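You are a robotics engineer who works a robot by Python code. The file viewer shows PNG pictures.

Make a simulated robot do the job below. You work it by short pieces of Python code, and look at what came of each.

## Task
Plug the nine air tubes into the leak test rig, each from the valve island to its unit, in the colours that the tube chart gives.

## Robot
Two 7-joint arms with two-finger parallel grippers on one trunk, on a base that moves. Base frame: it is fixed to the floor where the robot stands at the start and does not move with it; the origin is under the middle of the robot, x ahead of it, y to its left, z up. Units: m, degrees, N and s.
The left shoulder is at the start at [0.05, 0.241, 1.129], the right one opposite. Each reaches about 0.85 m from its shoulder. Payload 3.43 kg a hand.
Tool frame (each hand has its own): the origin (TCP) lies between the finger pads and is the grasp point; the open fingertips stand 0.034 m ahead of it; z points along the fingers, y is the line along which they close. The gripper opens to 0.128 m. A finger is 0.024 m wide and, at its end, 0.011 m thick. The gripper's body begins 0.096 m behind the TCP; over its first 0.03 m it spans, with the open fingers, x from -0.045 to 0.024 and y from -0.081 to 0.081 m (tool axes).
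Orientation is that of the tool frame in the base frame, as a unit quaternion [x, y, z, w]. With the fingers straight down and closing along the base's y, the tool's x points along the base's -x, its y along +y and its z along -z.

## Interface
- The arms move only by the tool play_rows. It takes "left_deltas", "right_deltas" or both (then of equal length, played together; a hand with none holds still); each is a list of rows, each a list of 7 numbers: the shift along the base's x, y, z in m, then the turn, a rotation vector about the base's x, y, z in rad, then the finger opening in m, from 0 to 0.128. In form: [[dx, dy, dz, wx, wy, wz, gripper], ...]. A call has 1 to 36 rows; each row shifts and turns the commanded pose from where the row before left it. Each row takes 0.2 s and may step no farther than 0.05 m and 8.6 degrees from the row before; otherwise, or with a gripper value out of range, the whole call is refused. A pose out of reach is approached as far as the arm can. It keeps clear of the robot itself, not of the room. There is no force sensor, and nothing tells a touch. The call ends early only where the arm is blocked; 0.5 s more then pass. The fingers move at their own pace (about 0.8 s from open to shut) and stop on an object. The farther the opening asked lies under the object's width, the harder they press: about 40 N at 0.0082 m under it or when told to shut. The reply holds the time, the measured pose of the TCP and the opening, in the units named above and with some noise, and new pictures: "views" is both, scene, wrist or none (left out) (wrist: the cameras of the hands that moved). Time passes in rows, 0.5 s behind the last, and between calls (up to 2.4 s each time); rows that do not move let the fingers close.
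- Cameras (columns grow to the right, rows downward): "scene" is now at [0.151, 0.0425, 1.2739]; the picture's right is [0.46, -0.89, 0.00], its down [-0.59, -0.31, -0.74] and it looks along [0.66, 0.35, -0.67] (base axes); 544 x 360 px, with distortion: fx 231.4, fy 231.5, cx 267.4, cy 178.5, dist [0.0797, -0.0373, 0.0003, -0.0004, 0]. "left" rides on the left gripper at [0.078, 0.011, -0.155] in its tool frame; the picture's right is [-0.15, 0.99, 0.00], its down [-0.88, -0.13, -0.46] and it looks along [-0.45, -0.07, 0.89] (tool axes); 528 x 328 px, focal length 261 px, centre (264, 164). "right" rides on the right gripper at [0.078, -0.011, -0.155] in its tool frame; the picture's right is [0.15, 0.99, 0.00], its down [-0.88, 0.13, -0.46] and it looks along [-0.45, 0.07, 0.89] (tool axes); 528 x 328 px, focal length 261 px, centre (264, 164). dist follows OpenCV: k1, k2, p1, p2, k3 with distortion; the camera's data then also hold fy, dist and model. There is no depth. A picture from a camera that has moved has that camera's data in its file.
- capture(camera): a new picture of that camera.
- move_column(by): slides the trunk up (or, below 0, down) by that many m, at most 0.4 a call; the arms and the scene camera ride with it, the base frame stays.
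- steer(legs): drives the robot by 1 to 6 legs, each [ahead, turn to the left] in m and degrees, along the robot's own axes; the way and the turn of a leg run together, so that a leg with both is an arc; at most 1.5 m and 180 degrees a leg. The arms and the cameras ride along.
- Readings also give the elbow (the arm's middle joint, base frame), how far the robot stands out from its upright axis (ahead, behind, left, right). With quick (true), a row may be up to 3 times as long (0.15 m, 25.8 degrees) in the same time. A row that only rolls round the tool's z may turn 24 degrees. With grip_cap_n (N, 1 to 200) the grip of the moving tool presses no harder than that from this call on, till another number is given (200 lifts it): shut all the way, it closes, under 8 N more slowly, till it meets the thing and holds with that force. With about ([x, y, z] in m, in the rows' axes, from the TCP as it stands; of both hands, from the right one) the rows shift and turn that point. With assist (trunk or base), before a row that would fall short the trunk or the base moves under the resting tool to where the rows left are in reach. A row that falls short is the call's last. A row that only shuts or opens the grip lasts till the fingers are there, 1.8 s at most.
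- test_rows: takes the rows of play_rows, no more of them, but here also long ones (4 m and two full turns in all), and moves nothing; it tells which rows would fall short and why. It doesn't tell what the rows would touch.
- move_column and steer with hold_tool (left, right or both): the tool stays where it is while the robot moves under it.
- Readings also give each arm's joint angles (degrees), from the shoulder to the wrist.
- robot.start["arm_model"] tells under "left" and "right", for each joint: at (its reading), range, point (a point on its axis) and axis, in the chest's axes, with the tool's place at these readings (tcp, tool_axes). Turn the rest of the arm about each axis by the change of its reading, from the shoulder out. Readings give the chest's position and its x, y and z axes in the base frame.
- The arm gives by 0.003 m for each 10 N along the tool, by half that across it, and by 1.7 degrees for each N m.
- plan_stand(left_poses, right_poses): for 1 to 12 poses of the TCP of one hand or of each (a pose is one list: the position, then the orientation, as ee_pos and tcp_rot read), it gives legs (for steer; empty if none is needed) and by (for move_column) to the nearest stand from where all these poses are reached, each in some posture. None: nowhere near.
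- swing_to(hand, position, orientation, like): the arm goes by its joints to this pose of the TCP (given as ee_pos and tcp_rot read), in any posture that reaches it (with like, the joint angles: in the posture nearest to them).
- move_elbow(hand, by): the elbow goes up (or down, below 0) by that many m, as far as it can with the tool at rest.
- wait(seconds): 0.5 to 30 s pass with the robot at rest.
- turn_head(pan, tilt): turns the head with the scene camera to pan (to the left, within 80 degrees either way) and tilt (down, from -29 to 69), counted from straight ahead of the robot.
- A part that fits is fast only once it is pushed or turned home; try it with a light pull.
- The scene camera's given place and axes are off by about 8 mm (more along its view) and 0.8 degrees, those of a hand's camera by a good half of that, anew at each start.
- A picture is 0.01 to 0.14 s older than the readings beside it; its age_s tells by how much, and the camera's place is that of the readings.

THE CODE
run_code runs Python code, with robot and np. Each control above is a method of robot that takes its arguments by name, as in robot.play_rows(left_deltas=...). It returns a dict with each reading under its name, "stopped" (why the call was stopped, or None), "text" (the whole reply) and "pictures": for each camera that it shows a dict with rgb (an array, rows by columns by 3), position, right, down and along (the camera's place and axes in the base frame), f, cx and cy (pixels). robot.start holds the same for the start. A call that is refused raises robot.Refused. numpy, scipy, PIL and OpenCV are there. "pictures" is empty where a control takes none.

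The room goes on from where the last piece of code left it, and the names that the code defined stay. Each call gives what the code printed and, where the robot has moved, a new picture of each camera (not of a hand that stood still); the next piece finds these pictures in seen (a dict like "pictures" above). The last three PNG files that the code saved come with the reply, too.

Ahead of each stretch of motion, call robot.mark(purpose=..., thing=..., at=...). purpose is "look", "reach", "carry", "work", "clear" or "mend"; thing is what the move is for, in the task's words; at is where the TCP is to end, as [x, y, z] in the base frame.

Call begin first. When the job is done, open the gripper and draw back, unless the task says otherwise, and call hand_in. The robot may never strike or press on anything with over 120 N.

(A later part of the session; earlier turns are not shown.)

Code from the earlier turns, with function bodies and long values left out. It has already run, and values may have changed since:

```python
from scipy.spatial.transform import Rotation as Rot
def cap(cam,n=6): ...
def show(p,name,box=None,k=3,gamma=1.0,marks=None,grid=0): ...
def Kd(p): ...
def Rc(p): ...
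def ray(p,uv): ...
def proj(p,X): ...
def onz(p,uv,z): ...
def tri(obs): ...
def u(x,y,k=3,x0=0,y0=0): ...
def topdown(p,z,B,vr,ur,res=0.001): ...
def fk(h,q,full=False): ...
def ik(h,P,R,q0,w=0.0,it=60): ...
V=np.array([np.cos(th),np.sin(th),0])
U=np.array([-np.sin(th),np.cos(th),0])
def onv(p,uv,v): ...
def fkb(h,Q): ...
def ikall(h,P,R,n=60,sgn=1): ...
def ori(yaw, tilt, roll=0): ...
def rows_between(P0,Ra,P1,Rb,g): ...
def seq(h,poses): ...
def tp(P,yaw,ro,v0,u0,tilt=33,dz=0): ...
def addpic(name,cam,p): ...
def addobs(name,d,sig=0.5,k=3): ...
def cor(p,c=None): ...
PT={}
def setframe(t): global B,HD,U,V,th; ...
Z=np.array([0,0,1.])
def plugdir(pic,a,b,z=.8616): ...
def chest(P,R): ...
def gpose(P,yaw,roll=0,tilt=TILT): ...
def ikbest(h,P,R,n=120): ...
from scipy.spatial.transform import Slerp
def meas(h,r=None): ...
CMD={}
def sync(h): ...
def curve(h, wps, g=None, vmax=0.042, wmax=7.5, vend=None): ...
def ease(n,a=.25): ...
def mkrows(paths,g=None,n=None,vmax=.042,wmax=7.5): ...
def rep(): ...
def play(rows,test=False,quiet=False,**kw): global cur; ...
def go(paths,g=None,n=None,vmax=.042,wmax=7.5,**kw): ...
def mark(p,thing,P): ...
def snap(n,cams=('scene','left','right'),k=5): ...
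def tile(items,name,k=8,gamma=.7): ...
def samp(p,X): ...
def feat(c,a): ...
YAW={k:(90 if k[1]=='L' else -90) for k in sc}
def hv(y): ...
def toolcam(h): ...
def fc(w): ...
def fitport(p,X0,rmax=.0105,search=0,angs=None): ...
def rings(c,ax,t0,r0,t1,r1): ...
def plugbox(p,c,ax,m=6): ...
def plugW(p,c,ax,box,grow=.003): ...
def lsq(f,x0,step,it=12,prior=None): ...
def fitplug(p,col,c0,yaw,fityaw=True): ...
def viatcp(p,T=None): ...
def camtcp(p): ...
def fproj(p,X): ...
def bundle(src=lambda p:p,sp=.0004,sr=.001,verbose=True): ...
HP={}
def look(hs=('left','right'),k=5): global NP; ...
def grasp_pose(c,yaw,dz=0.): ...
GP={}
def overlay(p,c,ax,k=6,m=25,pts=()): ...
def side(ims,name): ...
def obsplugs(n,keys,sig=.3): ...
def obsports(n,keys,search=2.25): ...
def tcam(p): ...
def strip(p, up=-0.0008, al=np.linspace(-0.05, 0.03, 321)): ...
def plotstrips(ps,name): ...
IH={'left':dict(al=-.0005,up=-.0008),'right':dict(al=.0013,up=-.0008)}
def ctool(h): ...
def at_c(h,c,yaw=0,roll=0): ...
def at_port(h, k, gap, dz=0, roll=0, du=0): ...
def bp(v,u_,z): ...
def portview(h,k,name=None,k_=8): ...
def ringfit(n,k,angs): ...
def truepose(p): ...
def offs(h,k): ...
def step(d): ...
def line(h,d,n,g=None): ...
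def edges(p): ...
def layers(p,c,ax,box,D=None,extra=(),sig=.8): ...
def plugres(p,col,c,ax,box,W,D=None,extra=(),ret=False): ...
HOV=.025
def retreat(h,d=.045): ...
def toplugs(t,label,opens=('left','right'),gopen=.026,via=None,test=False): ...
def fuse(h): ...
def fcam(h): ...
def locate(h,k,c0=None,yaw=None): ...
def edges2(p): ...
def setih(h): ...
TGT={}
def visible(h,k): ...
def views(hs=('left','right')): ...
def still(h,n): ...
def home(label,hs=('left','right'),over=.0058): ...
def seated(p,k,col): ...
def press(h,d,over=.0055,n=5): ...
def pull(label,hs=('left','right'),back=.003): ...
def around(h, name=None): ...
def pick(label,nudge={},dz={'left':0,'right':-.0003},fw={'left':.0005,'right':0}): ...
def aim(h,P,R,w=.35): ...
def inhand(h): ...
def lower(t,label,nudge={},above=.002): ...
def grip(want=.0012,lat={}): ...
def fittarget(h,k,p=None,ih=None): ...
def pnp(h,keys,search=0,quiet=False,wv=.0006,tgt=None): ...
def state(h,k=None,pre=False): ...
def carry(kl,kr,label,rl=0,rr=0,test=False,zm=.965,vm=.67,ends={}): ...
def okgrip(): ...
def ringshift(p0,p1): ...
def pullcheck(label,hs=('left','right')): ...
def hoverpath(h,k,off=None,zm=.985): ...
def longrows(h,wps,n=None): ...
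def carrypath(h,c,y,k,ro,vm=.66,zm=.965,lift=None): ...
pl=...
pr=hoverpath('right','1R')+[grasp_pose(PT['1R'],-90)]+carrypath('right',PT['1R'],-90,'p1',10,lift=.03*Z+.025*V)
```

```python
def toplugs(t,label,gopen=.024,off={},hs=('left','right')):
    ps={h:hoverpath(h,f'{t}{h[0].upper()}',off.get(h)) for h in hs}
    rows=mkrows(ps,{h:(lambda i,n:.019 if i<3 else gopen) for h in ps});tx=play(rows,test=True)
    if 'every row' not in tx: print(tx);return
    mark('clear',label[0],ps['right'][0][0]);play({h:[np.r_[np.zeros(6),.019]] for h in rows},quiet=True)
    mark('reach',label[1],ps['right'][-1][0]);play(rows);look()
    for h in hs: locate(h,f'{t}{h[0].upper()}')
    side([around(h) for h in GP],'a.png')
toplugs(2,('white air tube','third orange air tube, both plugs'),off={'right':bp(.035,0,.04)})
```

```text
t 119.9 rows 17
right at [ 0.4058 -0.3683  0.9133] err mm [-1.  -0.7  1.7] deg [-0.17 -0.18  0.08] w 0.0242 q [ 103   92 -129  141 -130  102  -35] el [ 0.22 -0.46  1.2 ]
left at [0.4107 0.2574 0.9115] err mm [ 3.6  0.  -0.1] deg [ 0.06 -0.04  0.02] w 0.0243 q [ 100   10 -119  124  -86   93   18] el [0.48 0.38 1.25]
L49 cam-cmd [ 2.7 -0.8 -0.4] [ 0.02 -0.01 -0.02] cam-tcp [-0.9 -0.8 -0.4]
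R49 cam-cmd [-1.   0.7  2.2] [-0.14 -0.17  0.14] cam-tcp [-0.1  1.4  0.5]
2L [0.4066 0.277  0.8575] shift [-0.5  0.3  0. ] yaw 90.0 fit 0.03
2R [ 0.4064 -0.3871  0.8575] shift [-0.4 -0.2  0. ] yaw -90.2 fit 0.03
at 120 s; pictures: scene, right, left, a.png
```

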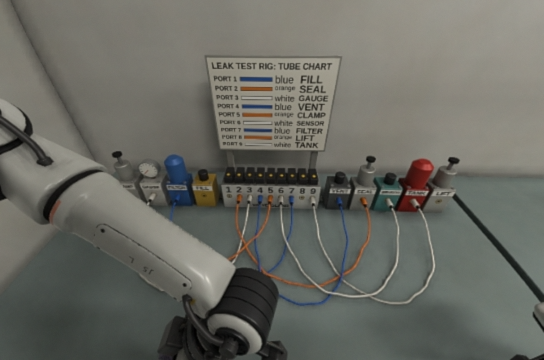

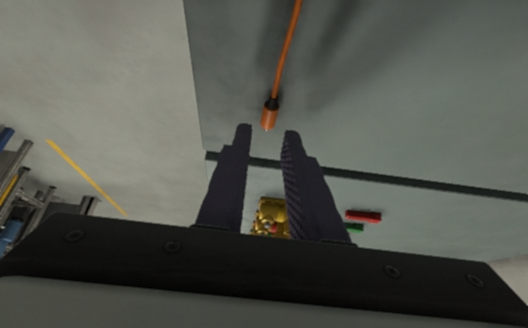

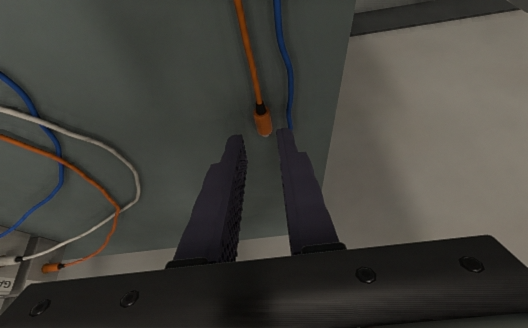

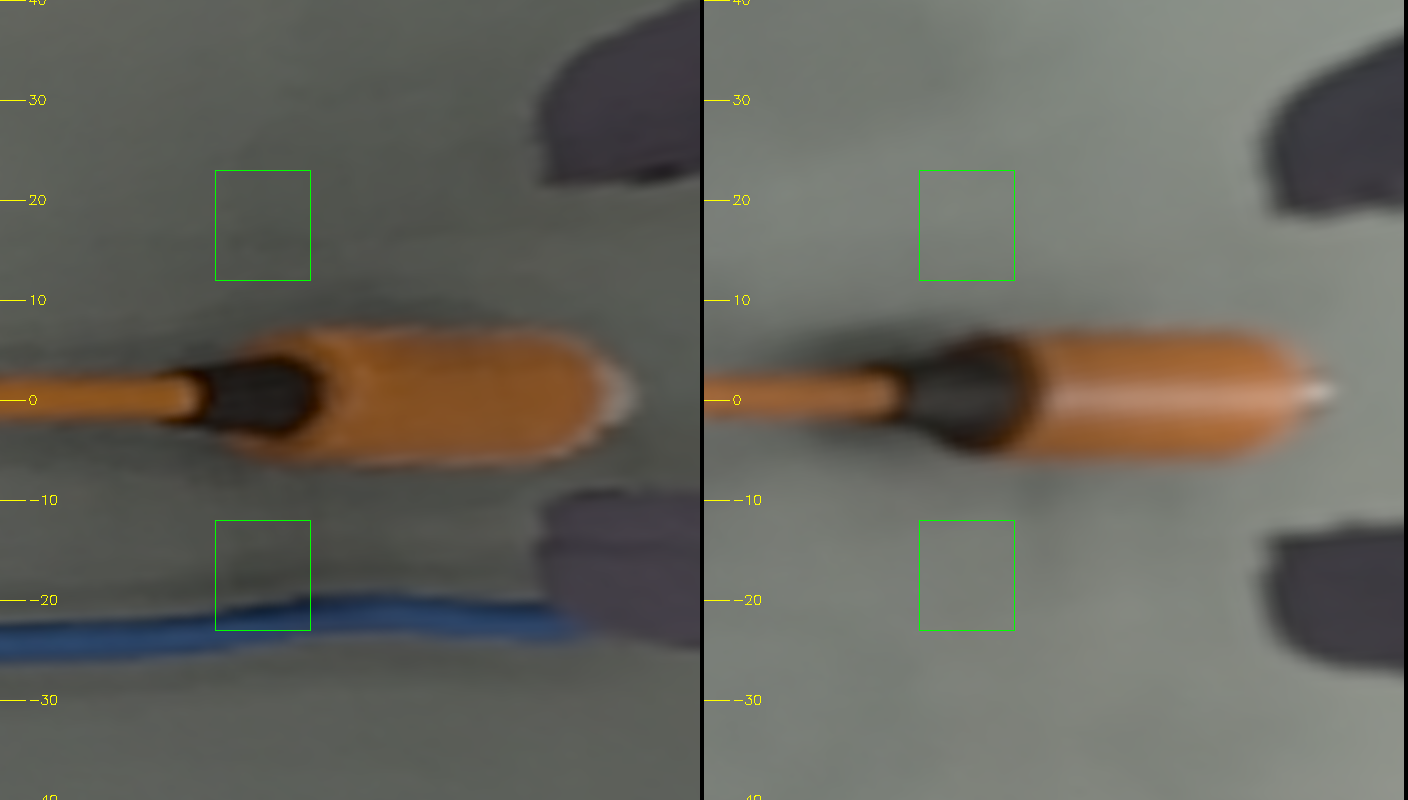

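```python
lower(2,'third orange air tube, both plugs',nudge={'left':.0025})
if okgrip(): grip(want=.0003,lat={'left':0})
```

```text
t 120.9 rows 3
right at [ 0.4076 -0.3676  0.8904] err mm [0.1 0.8 3.2] deg [-0.36 -0.29  0.42] w 0.0242 q [ 100   89 -131  138 -133   97  -32] el [ 0.23 -0.46  1.2 ]
left at [0.4098 0.2568 0.8871] err mm [ 1.7 -0.8 -1.1] deg [ 0.06 -0.04 -0.03] w 0.0243 q [  98    8 -122  122  -89   91   18] el [0.48 0.38 1.24]
L50 cam-cmd [ 1.4 -1.7 -0.4] [ 0.01 -0.02 -0.16] cam-tcp [-0.2 -0.9  0.7]
R50 cam-cmd [-1.5 -0.2  1.5] [-0.21 -0.17  0.43] cam-tcp [-1.6 -1.  -1.7]
2L [0.4062 0.2769 0.8575] shift [-0.5 -0.1  0. ] yaw 90.0 fit 0.035
   in hand al,y,up [ 1.8  3.3 -1.6]
2R [ 0.4065 -0.3861  0.8575] shift [0.1 1.1 0. ] yaw -90.4 fit 0.041
   in hand al,y,up [-0.7 -0.5 -3.2]
left last step [-0.   1.5 -1.1]
right last step [-0.3  1.  -2.7]
t 121.8 rows 2
right at [ 0.4064 -0.3667  0.8866] err mm [-0.8  0.6  2.1] deg [-0.21 -0.31  0.43] w 0.011 q [  99   89 -132  138 -133   97  -31] el [ 0.24 -0.46  1.2 ]
left at [0.4099 0.2574 0.8871] err mm [ 1.7 -1.7 -0.1] deg [-0.05 -0.08 -0.13] w 0.0114 q [  98    9 -122  122  -89   91   18] el [0.48 0.38 1.24]
L51 cam-cmd [ 3.6 -0.7  0.2] [-0.02 -0.11 -0.18] cam-tcp [1.9 1.  0.3]
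R51 cam-cmd [-0.5  1.8  2.7] [-0.17 -0.23  0.35] cam-tcp [0.4 1.2 0.6]
left boot edge -26.5 al 1.9 w 0.0114
   up -1.0
right boot edge -25.8 al 2.1 w 0.011
   up -0.7
at 122 s; pictures: scene, right, left, a.png, b.png
```

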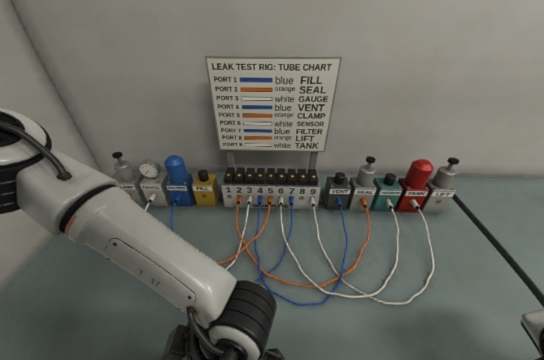

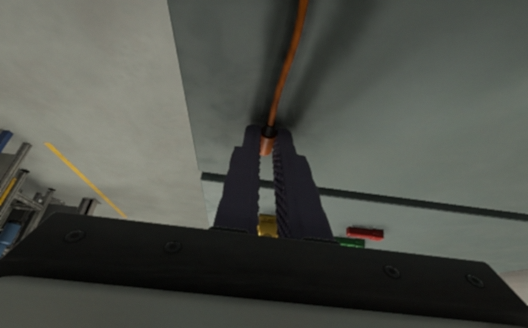

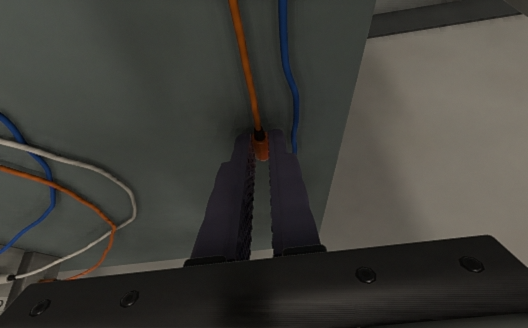

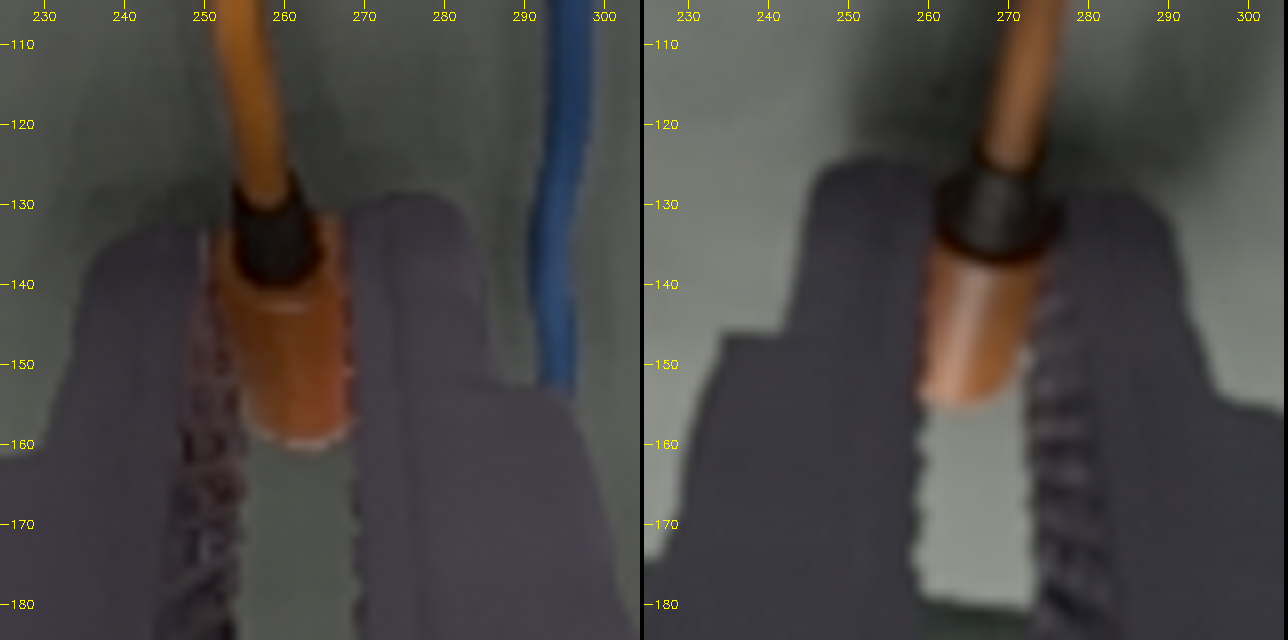

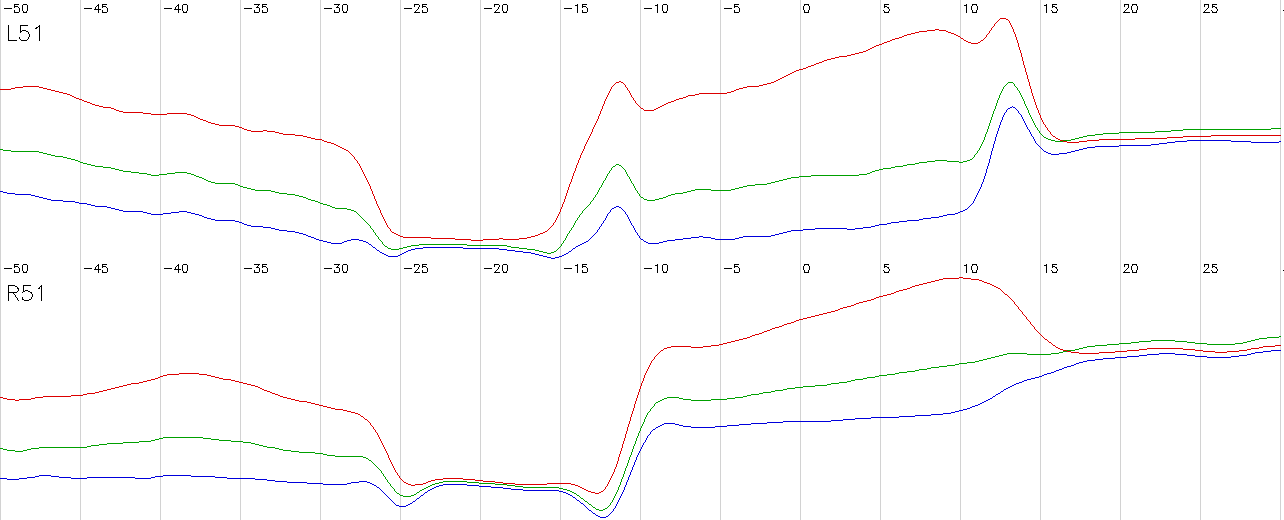

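```python
IH['left']=dict(al=.0011,up=-.001);IH['right']=dict(al=.0019,up=-.0008)
def carry2(ps,label,aimed):
    rows=mkrows(ps);tx=play(rows,test=True)
    e={h:np.cumsum(rows[h][:,:3],0)+CMD[h][0] for h in rows}
    if len(e)>1: print('hand spacing',np.linalg.norm(e['left']-e['right'],axis=1).round(2))
    if 'every row' not in tx: print(tx);return
    mark('carry',label,ps[aimed[-1]][-1][0]);play(rows);look()
    for h in aimed: state(h,pre=True)
    views(aimed)
TGT.update(left='p8',right='LIFT')
carry2({'left':carrypath('left',*GP['left'],'p8',-4,zm=.97,lift=.035*Z+.02*V),'right':carrypath('right',*GP['right'],'LIFT',-12,zm=.97,lift=.03*Z+.025*V)},'orange air tube to port 8 and LIFT',('left','right'))
```

```text
hand spacing [0.62 0.62 0.61 0.6  0.59 0.57 0.55 0.53 0.51 0.49 0.46 0.44 0.42 0.4  0.39 0.38 0.38 0.38]
t 125.9 rows 18
right at [ 0.7647 -0.3646  0.9264] err mm [-0.8  0.6  0.2] deg [-0.12 -0.21  0.02] w 0.011 q [  97   64 -117   85 -116   46 -144] el [ 0.36 -0.41  1.22]
left at [0.7679 0.0187 0.928 ] err mm [1.6 0.5 1. ] deg [ 0.08 -0.05 -0.32] w 0.0114 q [  92  -10 -113   57 -108   56 -103] el [0.48 0.27 1.21]
L52 cam-cmd [2.  1.3 0.5] [-0.    0.06 -0.27] cam-tcp [ 0.4  0.8 -0.5]
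R52 cam-cmd [-1.1  1.   3.3] [-0.11 -0.21  0.07] cam-tcp [-0.3  0.4  3.2]
  target ring off by [-0.09 -0.23] fit 0.2
left p8 1 seen; port - body front [14.4 -0.7 -0.1] axis [-0.24 -0.  ] true-cmd [1.6 0.8 0.7] boot edge -26.5
  target ring off by [0.37 0.14] fit 0.16
right LIFT 1 seen; port - body front [16.8 -0.3 -0.9] axis [0.03 0.17] true-cmd [-0.9  0.4  1.4] boot edge -25.2
at 126 s; pictures: scene, right, left, a.png, b.png
```

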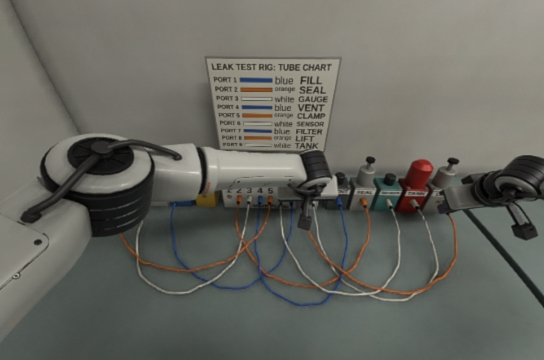

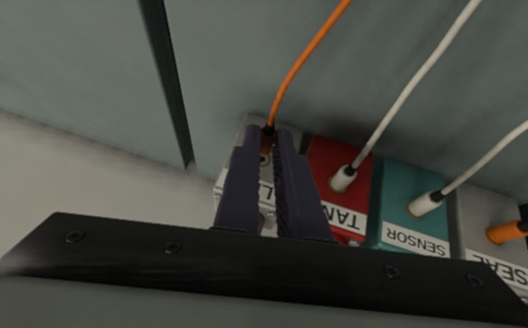

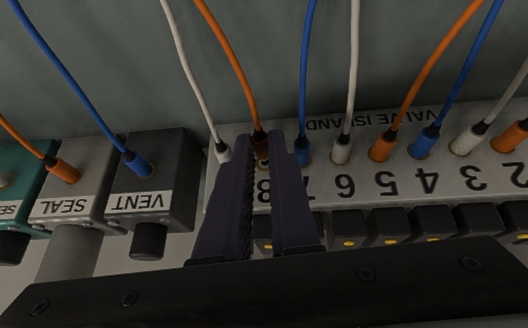

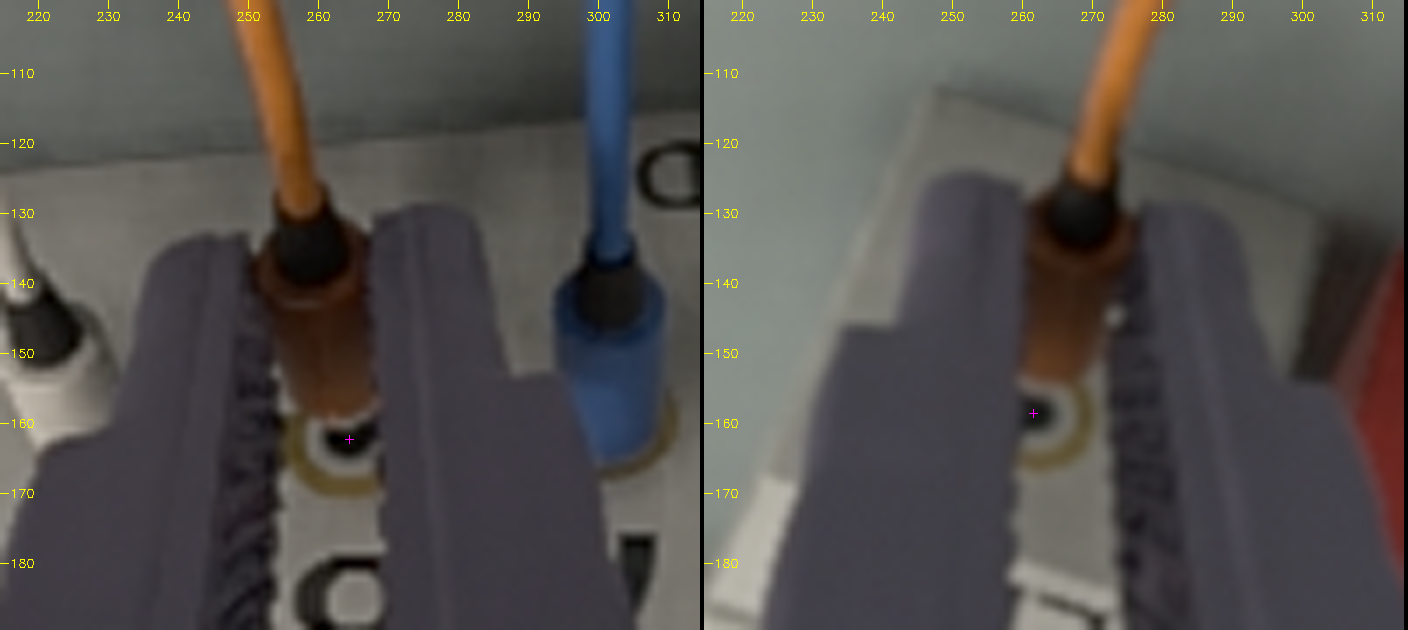

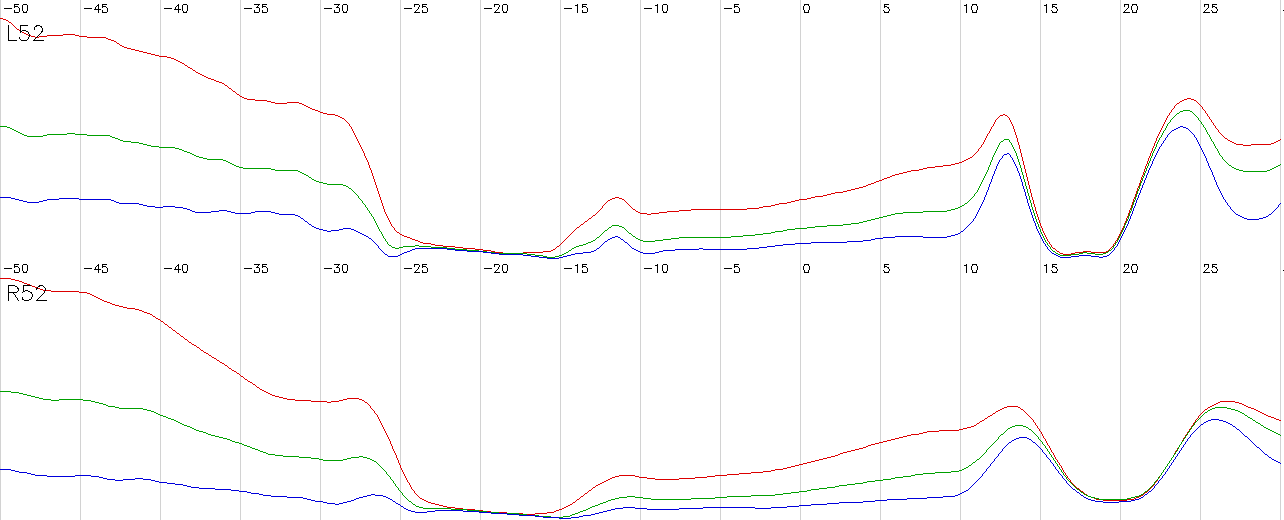

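```python
HP['right']['d']+=.0002*Z
home('orange air tube into port 8 and LIFT')
```

```text
t 127.4 rows 6
right at [ 0.7819 -0.3652  0.9285] err mm [-5.3  0.4  2.7] deg [0.06 0.59 0.09] w 0.011 q [  96   60 -116   79 -111   46 -148] el [ 0.38 -0.4   1.22]
left at [0.7806 0.0176 0.9274] err mm [-7.5  0.1 -0.7] deg [0.36 1.25 0.14] w 0.0114 q [  90  -13 -112   48 -104   56 -110] el [0.48 0.26 1.2 ]
L53 cam-cmd [-6.2 -0.6 -0.5] [0.39 1.25 0.03] cam-tcp [ 1.3 -0.6  0.2]
R53 cam-cmd [-5.8  0.9  3.7] [-0.11  0.55 -0.02] cam-tcp [-0.5  0.5  1. ]
left p8 0 seen; port - body front [0.5 0.7 0.6] axis [ 0.07 -1.05] true-cmd [-5.8 -0.2 -0.5] boot edge -28.5
right LIFT 0 seen; port - body front [-0.8 -0.2 -1.4] axis [ 0.03 -0.48] true-cmd [-4.7  0.5  2.7] boot edge -25.5
at 127 s; pictures: scene, right, left, a.png, b.png
```

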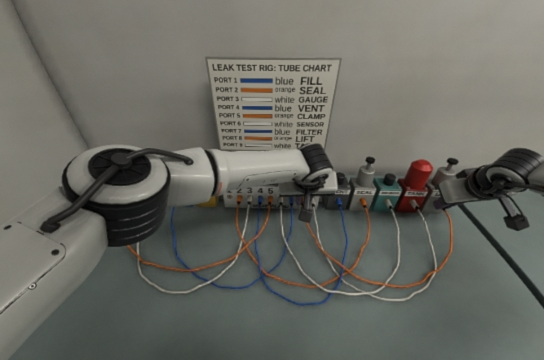

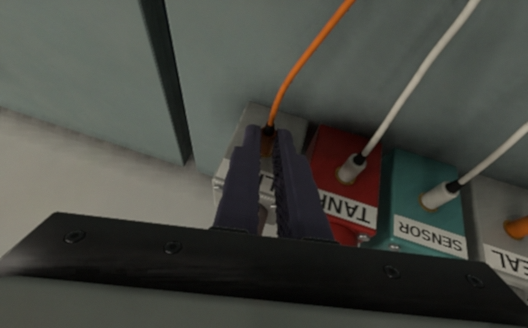

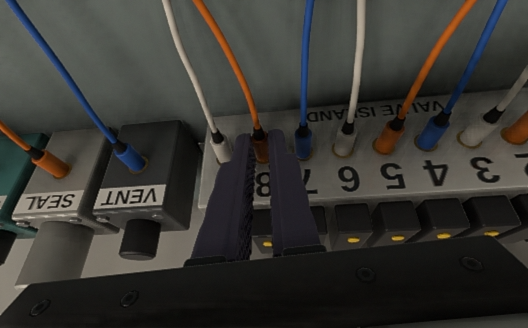

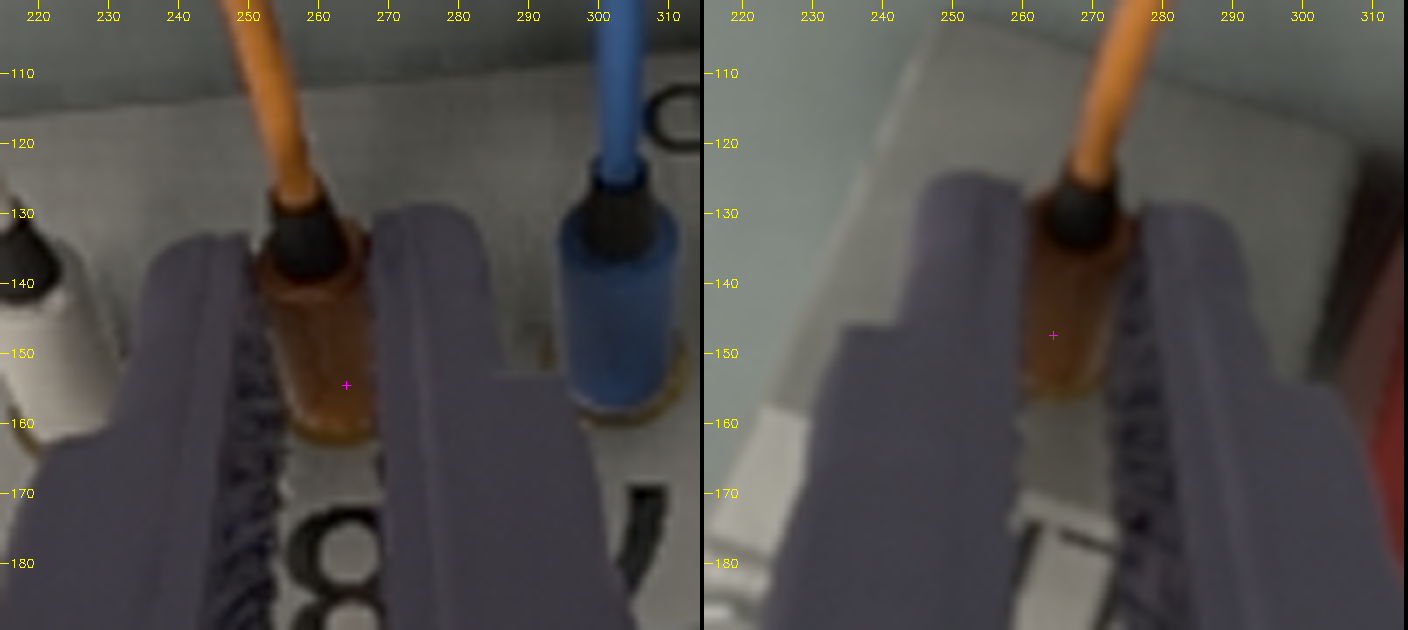

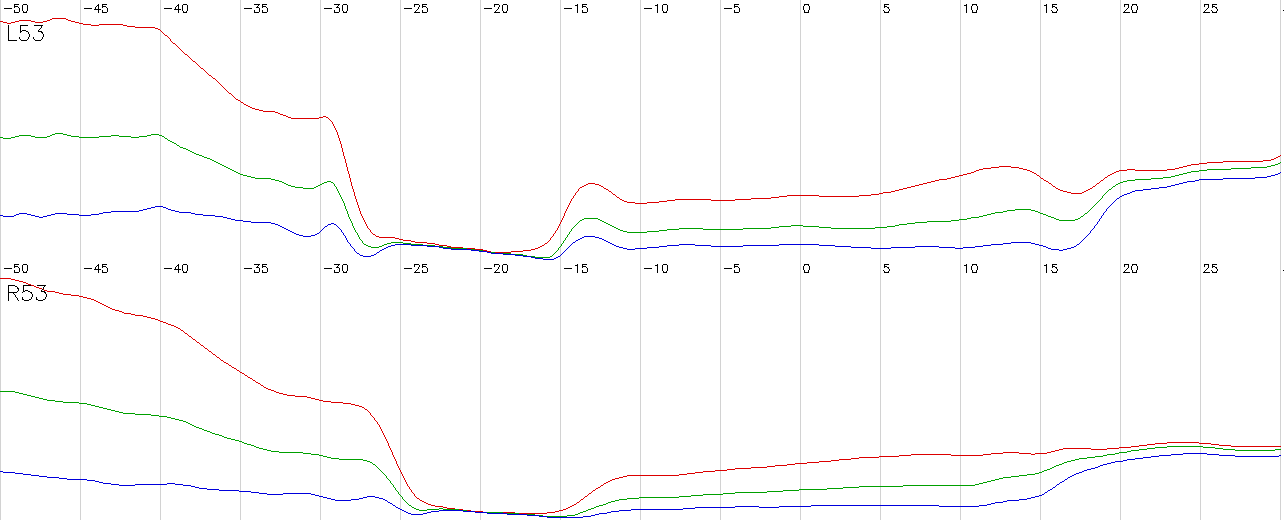

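```python
HP['left']['lag']=bp(-.0068,0,0);HP['right']['lag']=bp(-.005,0,0)
if pullcheck('light pull on the orange plugs in port 8 and LIFT'):
    toplugs(1,('orange air tube','third blue air tube, both plugs'),off={'left':bp(.03,0,.045),'right':bp(.02,0,.05)})
```

```text
t 128.1 rows 2
right at [ 0.7822 -0.3634  0.9276] err mm [3.  2.1 2.1] deg [-0.14 -0.47 -0.06] w 0.011 q [  96   61 -116   81 -114   46 -146] el [ 0.38 -0.4   1.22]
left at [0.7817 0.018  0.9273] err mm [3.4 0.5 0.4] deg [0.2  0.18 0.18] w 0.0114 q [  91  -12 -112   51 -106   56 -107] el [0.48 0.26 1.2 ]
L54 cam-cmd [3.5 0.3 0.6] [0.24 0.24 0.04] cam-tcp [ 0.1 -0.2  0.3]
R54 cam-cmd [2.  2.8 1.9] [-0.2  -0.41 -0.09] cam-tcp [-1.   0.7 -0.2]
left p8 0 seen; port - body front [1.2 0.2 0.4] axis [ 0.1  -0.18] true-cmd [2.9 0.3 0.4] boot edge -28.5
right LIFT 0 seen; port - body front [-0.  -1.6 -0.6] axis [-0.06  0.37] true-cmd [2.1 2.1 1.7] boot edge -25.2
ring moved mm {'left': np.float64(0.1), 'right': np.float64(0.1)}
held
t 134.1 rows 24
right at [ 0.3855 -0.0223  0.9133] err mm [-0.1  1.2  1.7] deg [ 0.   -0.11  0.4 ] w 0.024 q [  97    3 -116  122  -81   94   28] el [ 0.51 -0.13  1.24]
left at [0.3888 0.6005 0.9125] err mm [3.2 0.4 0.9] deg [-0.06 -0.12  0.06] w 0.0245 q [ 106   96 -129  135 -133   96  -48] el [0.16 0.64 1.2 ]
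L55 cam-cmd [2.5 0.1 2. ] [-0.19 -0.17  0.05] cam-tcp [-0.7 -0.4  1. ]
R55 cam-cmd [-0.8  1.5  3. ] [-0.03 -0.    0.42] cam-tcp [-0.7  0.3  1.3]
1L [0.3849 0.6197 0.8575] shift [-0.6  0.4  0. ] yaw 89.9 fit 0.034
1R [ 0.3854 -0.0428  0.8575] shift [-0.2 -0.   0. ] yaw -90.2 fit 0.038
at 134 s; pictures: scene, right, left, c.png, b.png, a.png
```

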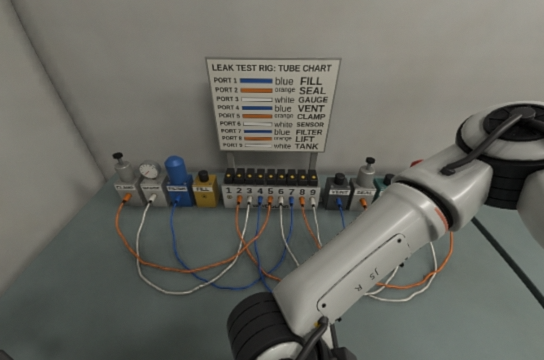

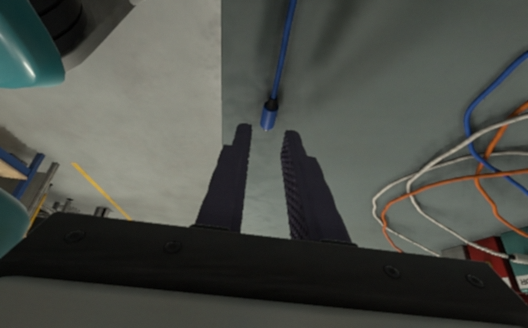

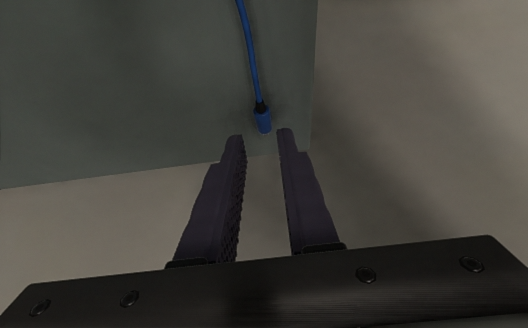

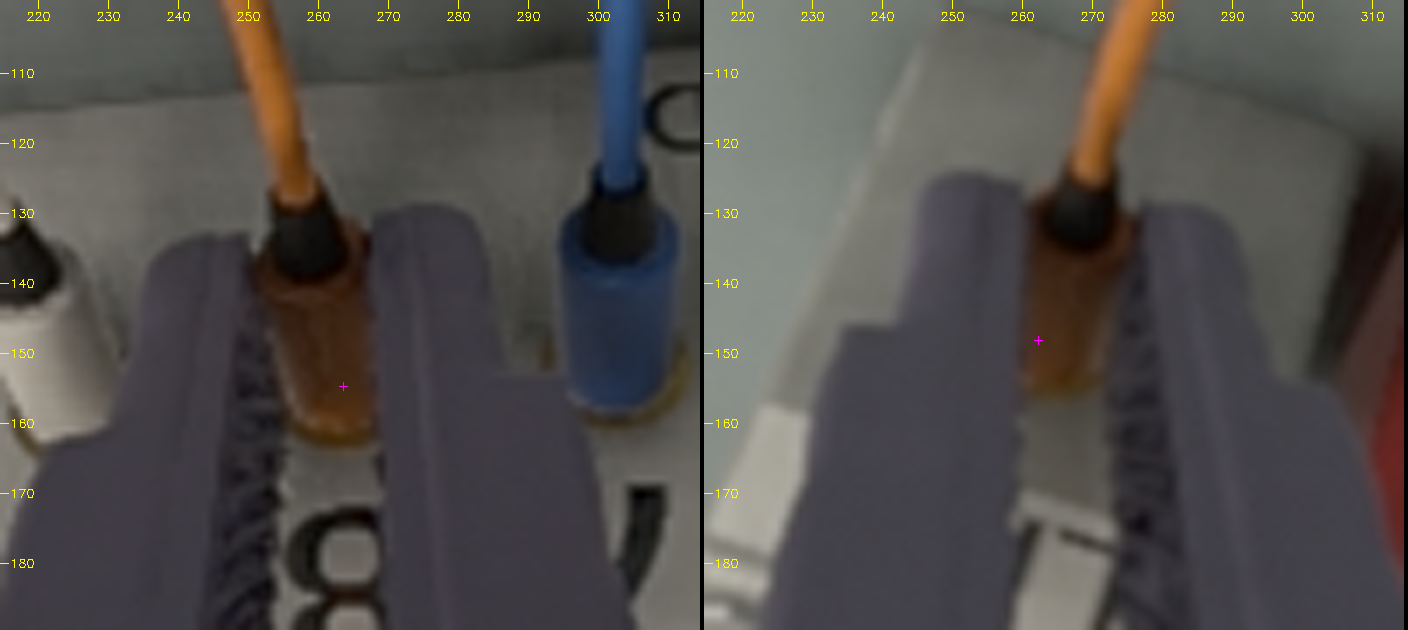

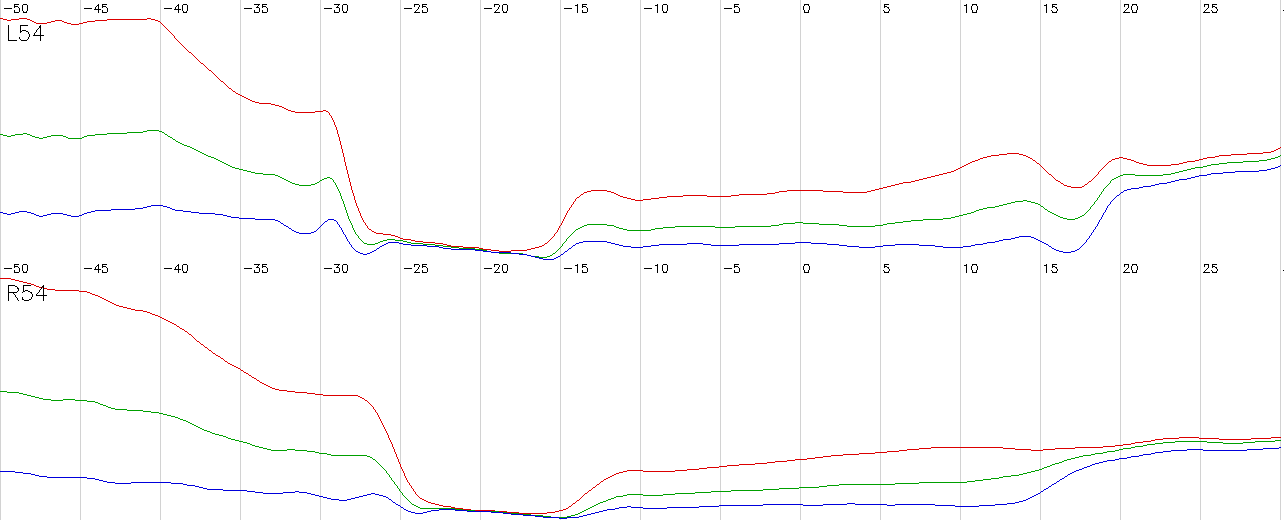

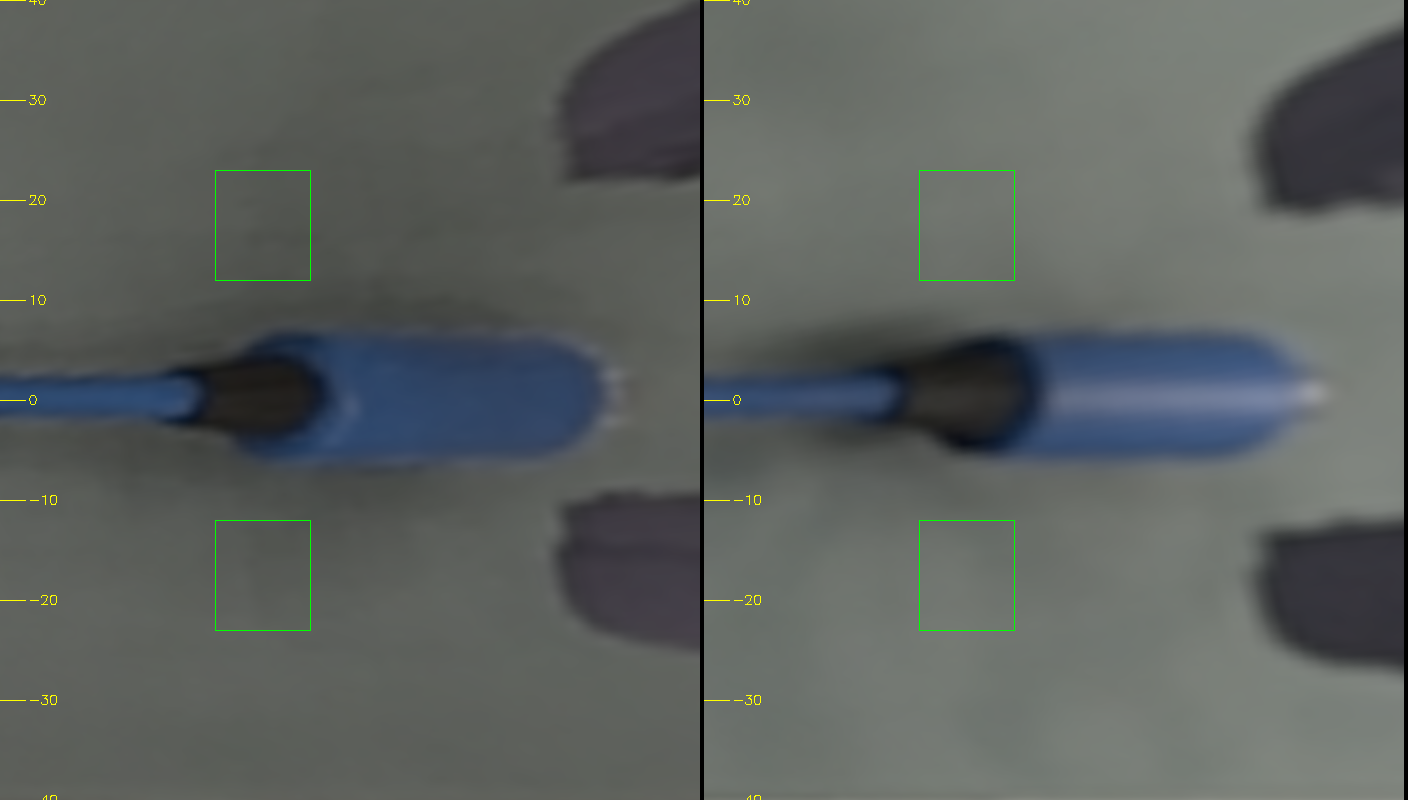

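```python
lower(1,'third blue air tube, both plugs')
if okgrip(): grip(want=.0003)
```

```text
t 135.2 rows 3
right at [ 0.3867 -0.0231  0.8896] err mm [0.3 1.4 2.5] deg [-0.06 -0.01  0.05] w 0.024 q [  94    2 -119  120  -84   92   28] el [ 0.51 -0.13  1.23]
left at [0.3845 0.6017 0.8879] err mm [0.6 1.7 0.2] deg [ 0.03 -0.06  0.21] w 0.0245 q [ 102   94 -131  133 -136   92  -45] el [0.16 0.64 1.2 ]
L56 cam-cmd [0.5 1.1 0.4] [-0.24 -0.04  0.06] cam-tcp [-0.1 -0.6  0.3]
R56 cam-cmd [-1.2  1.4  4.4] [-0.02  0.06  0.01] cam-tcp [-1.4  0.   1.8]
1L [0.3845 0.6195 0.8575] shift [-0.4 -0.2  0. ] yaw 90.0 fit 0.051
   in hand al,y,up [-0.2 -0.1 -1.9]
1R [ 0.3854 -0.0446  0.8575] shift [-0.1 -1.8  0. ] yaw -90.4 fit 0.054
   in hand al,y,up [ 2.8 -0.6 -4. ]
left last step [ 0.1 -0.5 -1.4]
right last step [-0.4 -2.5 -3.5]
t 136.1 rows 2
right at [ 0.386  -0.0263  0.8865] err mm [-0.   0.6  2.9] deg [ 0.03 -0.08  0.14] w 0.0111 q [  94    3 -119  120  -85   92   28] el [ 0.51 -0.13  1.22]
left at [0.3848 0.6011 0.8863] err mm [0.8 1.6 0. ] deg [-0.14 -0.14  0.02] w 0.0111 q [ 102   94 -132  133 -136   92  -45] el [0.16 0.64 1.2 ]
L57 cam-cmd [1.8 2.7 1.3] [-0.24 -0.13  0.05] cam-tcp [1.  1.1 1.3]
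R57 cam-cmd [-1.5  0.9  4.1] [ 0.01  0.04 -0.03] cam-tcp [-1.5  0.3  1.2]
left boot edge -27.3 al 0.8 w 0.0111
   up -0.8
right boot edge -26.8 al 1.1 w 0.0111
   up -0.7
at 136 s; pictures: scene, right, left, a.png, b.png
```

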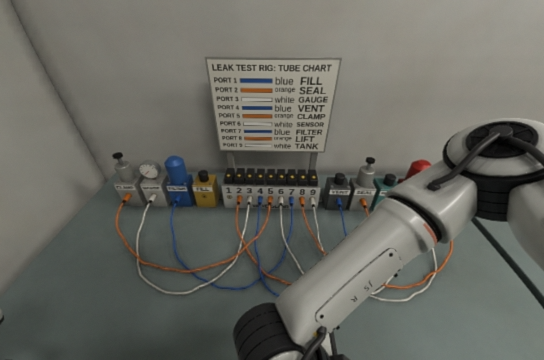

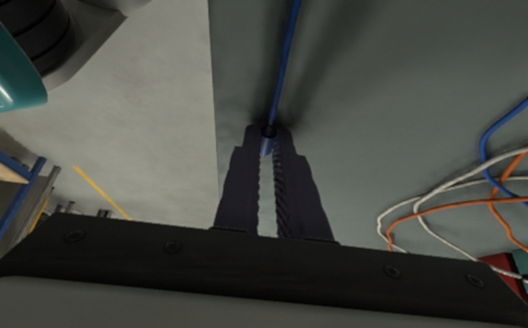

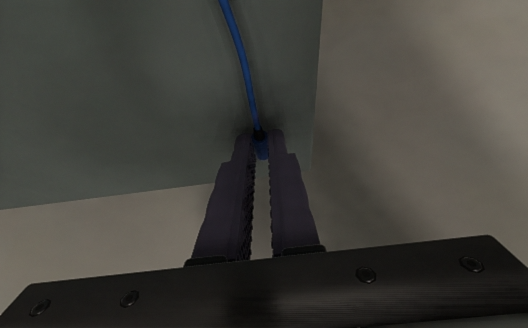

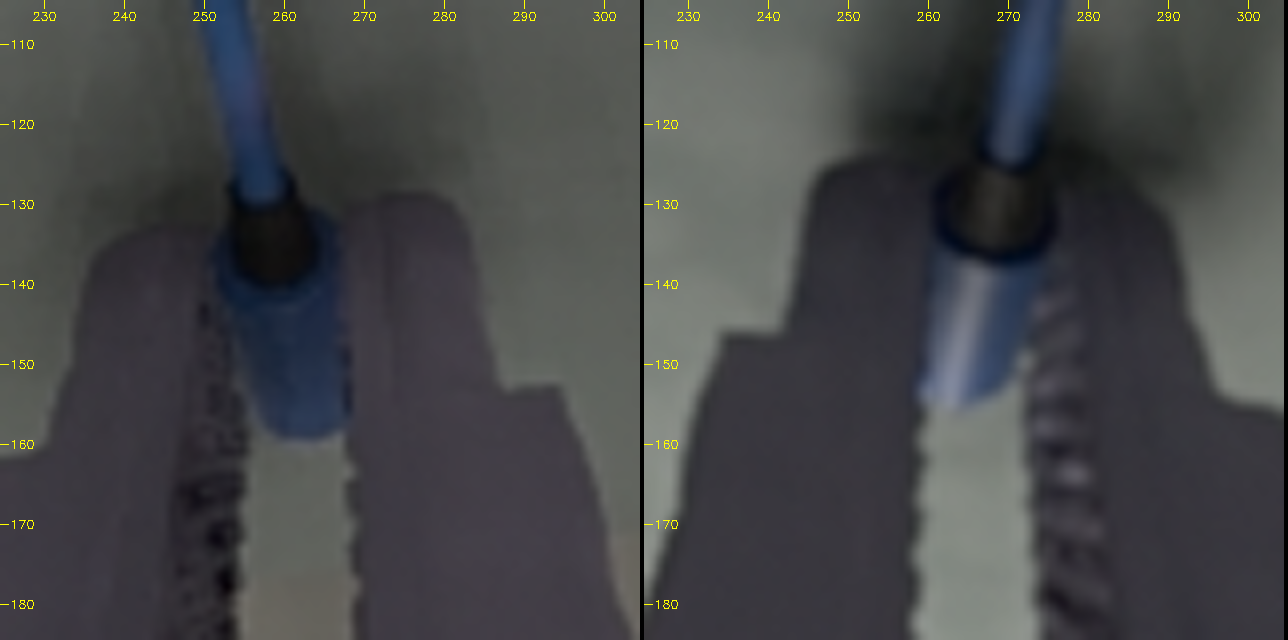

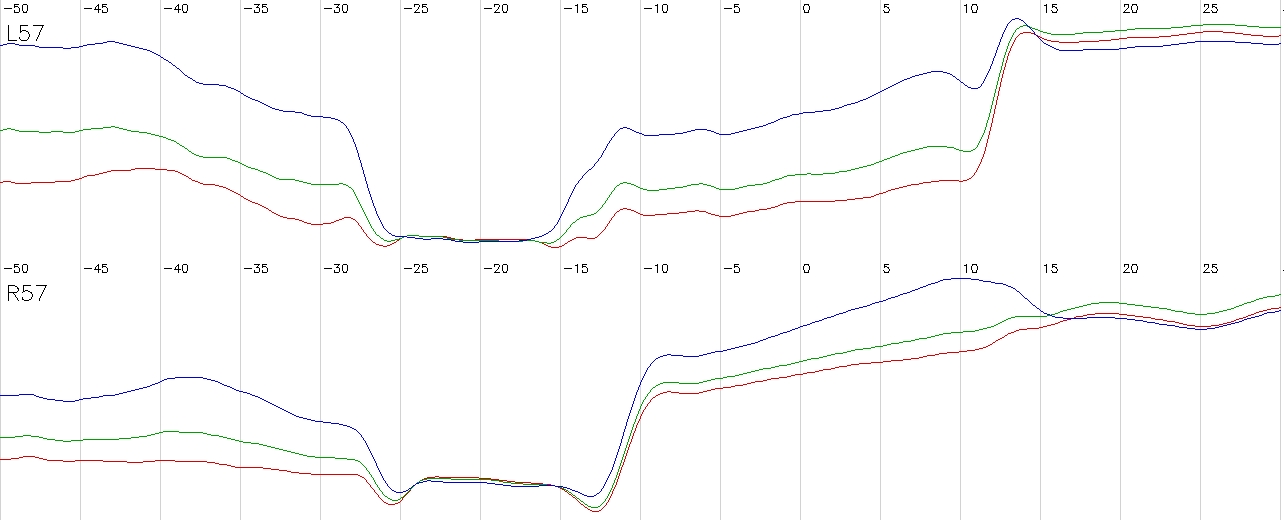

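```python
IH['left']=dict(al=.0004,up=-.0008);IH['right']=dict(al=.0012,up=-.0008)
TGT.update(left='FILL',right='p1')
cl,yl=GP['left']
pl=[at_c('left',cl+.03*Z+.025*V-.004*U,yl-1),at_c('left',bp(.64,.55,.97),48),at_c('left',bp(.735,.48,.96),8),at_c('left',bp(.745,.46,.95),0)]
pr=carrypath('right',*GP['right'],'p1',11,vm=.64,zm=.97,lift=.03*Z+.025*V)
print(play({'right':longrows('right',pr+[at_port('right','p1',-.009,0,11)]),'left':longrows('left',pl+pl[-1:])},test=True))
carry2({'left':pl,'right':pr},'blue air tube to port 1',('right',))
```

```text
every row is in reach
hand spacing [0.62 0.62 0.61 0.59 0.57 0.53 0.49 0.46 0.43 0.39 0.35 0.32 0.28 0.26 0.25 0.24 0.24]
t 140.0 rows 17
right at [0.7662 0.2292 0.9276] err mm [-0.   1.4  1.2] deg [ 0.03  0.03 -0.05] w 0.0111 q [  90  -10 -112   54 -109   53  -96] el [ 0.5  -0.06  1.21]
left at [0.7273 0.4616 0.9792] err mm [ 1.2  1.6 -0.1] deg [-0.22 -0.07 -0.2 ] w 0.0111 q [  99   60 -108   95 -108   52 -140] el [0.34 0.6  1.23]
L58 cam-cmd [ 1.   0.9 -1.6] [ 0.   0.1 -0. ] cam-tcp [-0.2 -0.7 -1.5]
R58 cam-cmd [-0.2 -0.9  2.8] [-0.03  0.02 -0.1 ] cam-tcp [-0.2 -2.3  1.5]
  target ring off by [-0.29  0.35] fit 0.22
right p1 2 seen; port - body front [15.7 -0.5 -1.8] axis [-0.08 -0.01] true-cmd [0.3 0.6 2.4] boot edge -26.5
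at 140 s; pictures: scene, right, left, a.png, b.png
```

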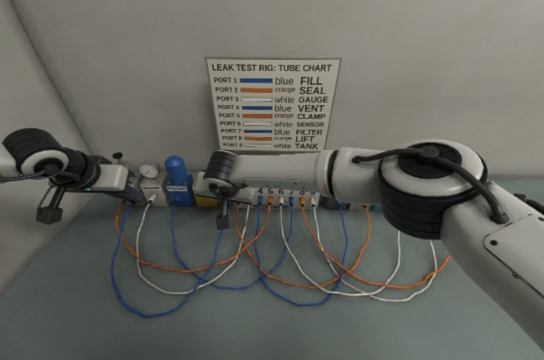

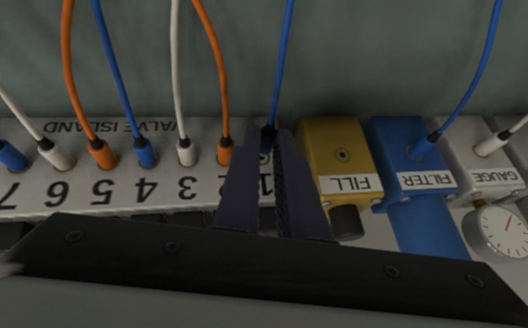

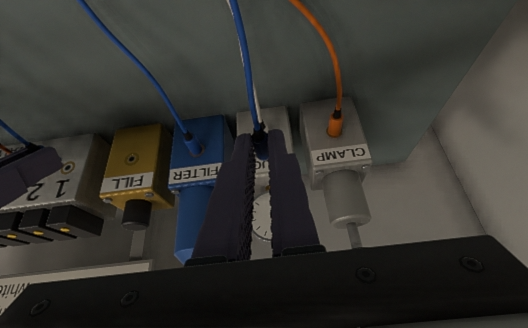

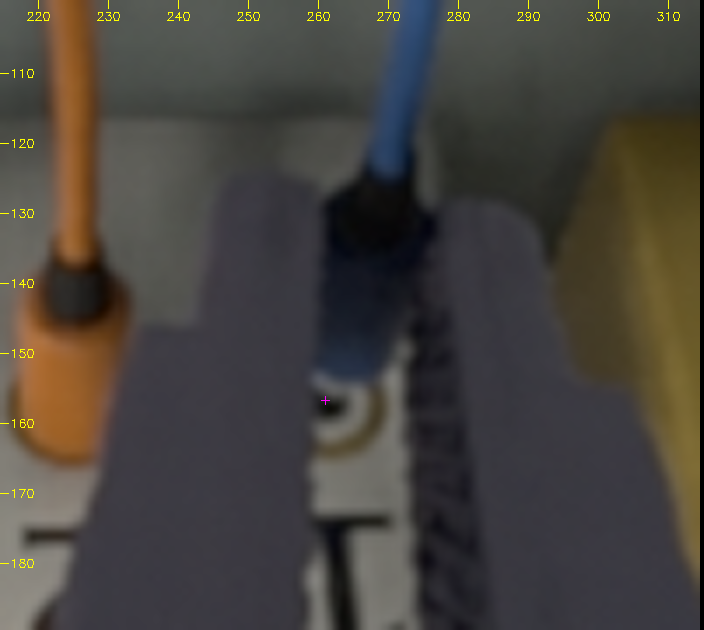

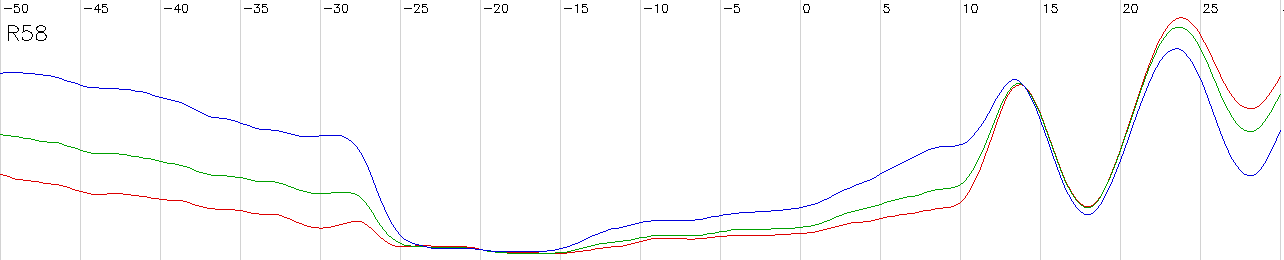

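```python
HP['right']['d']+=.0002*Z
home('blue air tube into port 1',hs=('right',))
```

```text
t 141.4 rows 5
right at [0.783  0.2264 0.9269] err mm [-5.  -0.8  1.8] deg [-0.05  0.86  0.33] w 0.0111 q [  88  -12 -110   47 -106   52 -104] el [ 0.5  -0.05  1.2 ]
left at [0.7273 0.4612 0.9798] err mm [1.3 1.2 0.5] deg [-0.14 -0.08 -0.06] w 0.0111 q [  99   60 -108   95 -108   52 -139] el [0.34 0.6  1.23]
R59 cam-cmd [-5.6  0.1  3.2] [-0.05  0.85  0.46] cam-tcp [-0.6  0.9  1.4]
right p1 1 seen; port - body front [-0.  -0.3  0.9] axis [ 0.36 -0.73] true-cmd [-5.4  0.7  1.4] boot edge -27.8
at 141 s; pictures: scene, right, a.png, b.png
```

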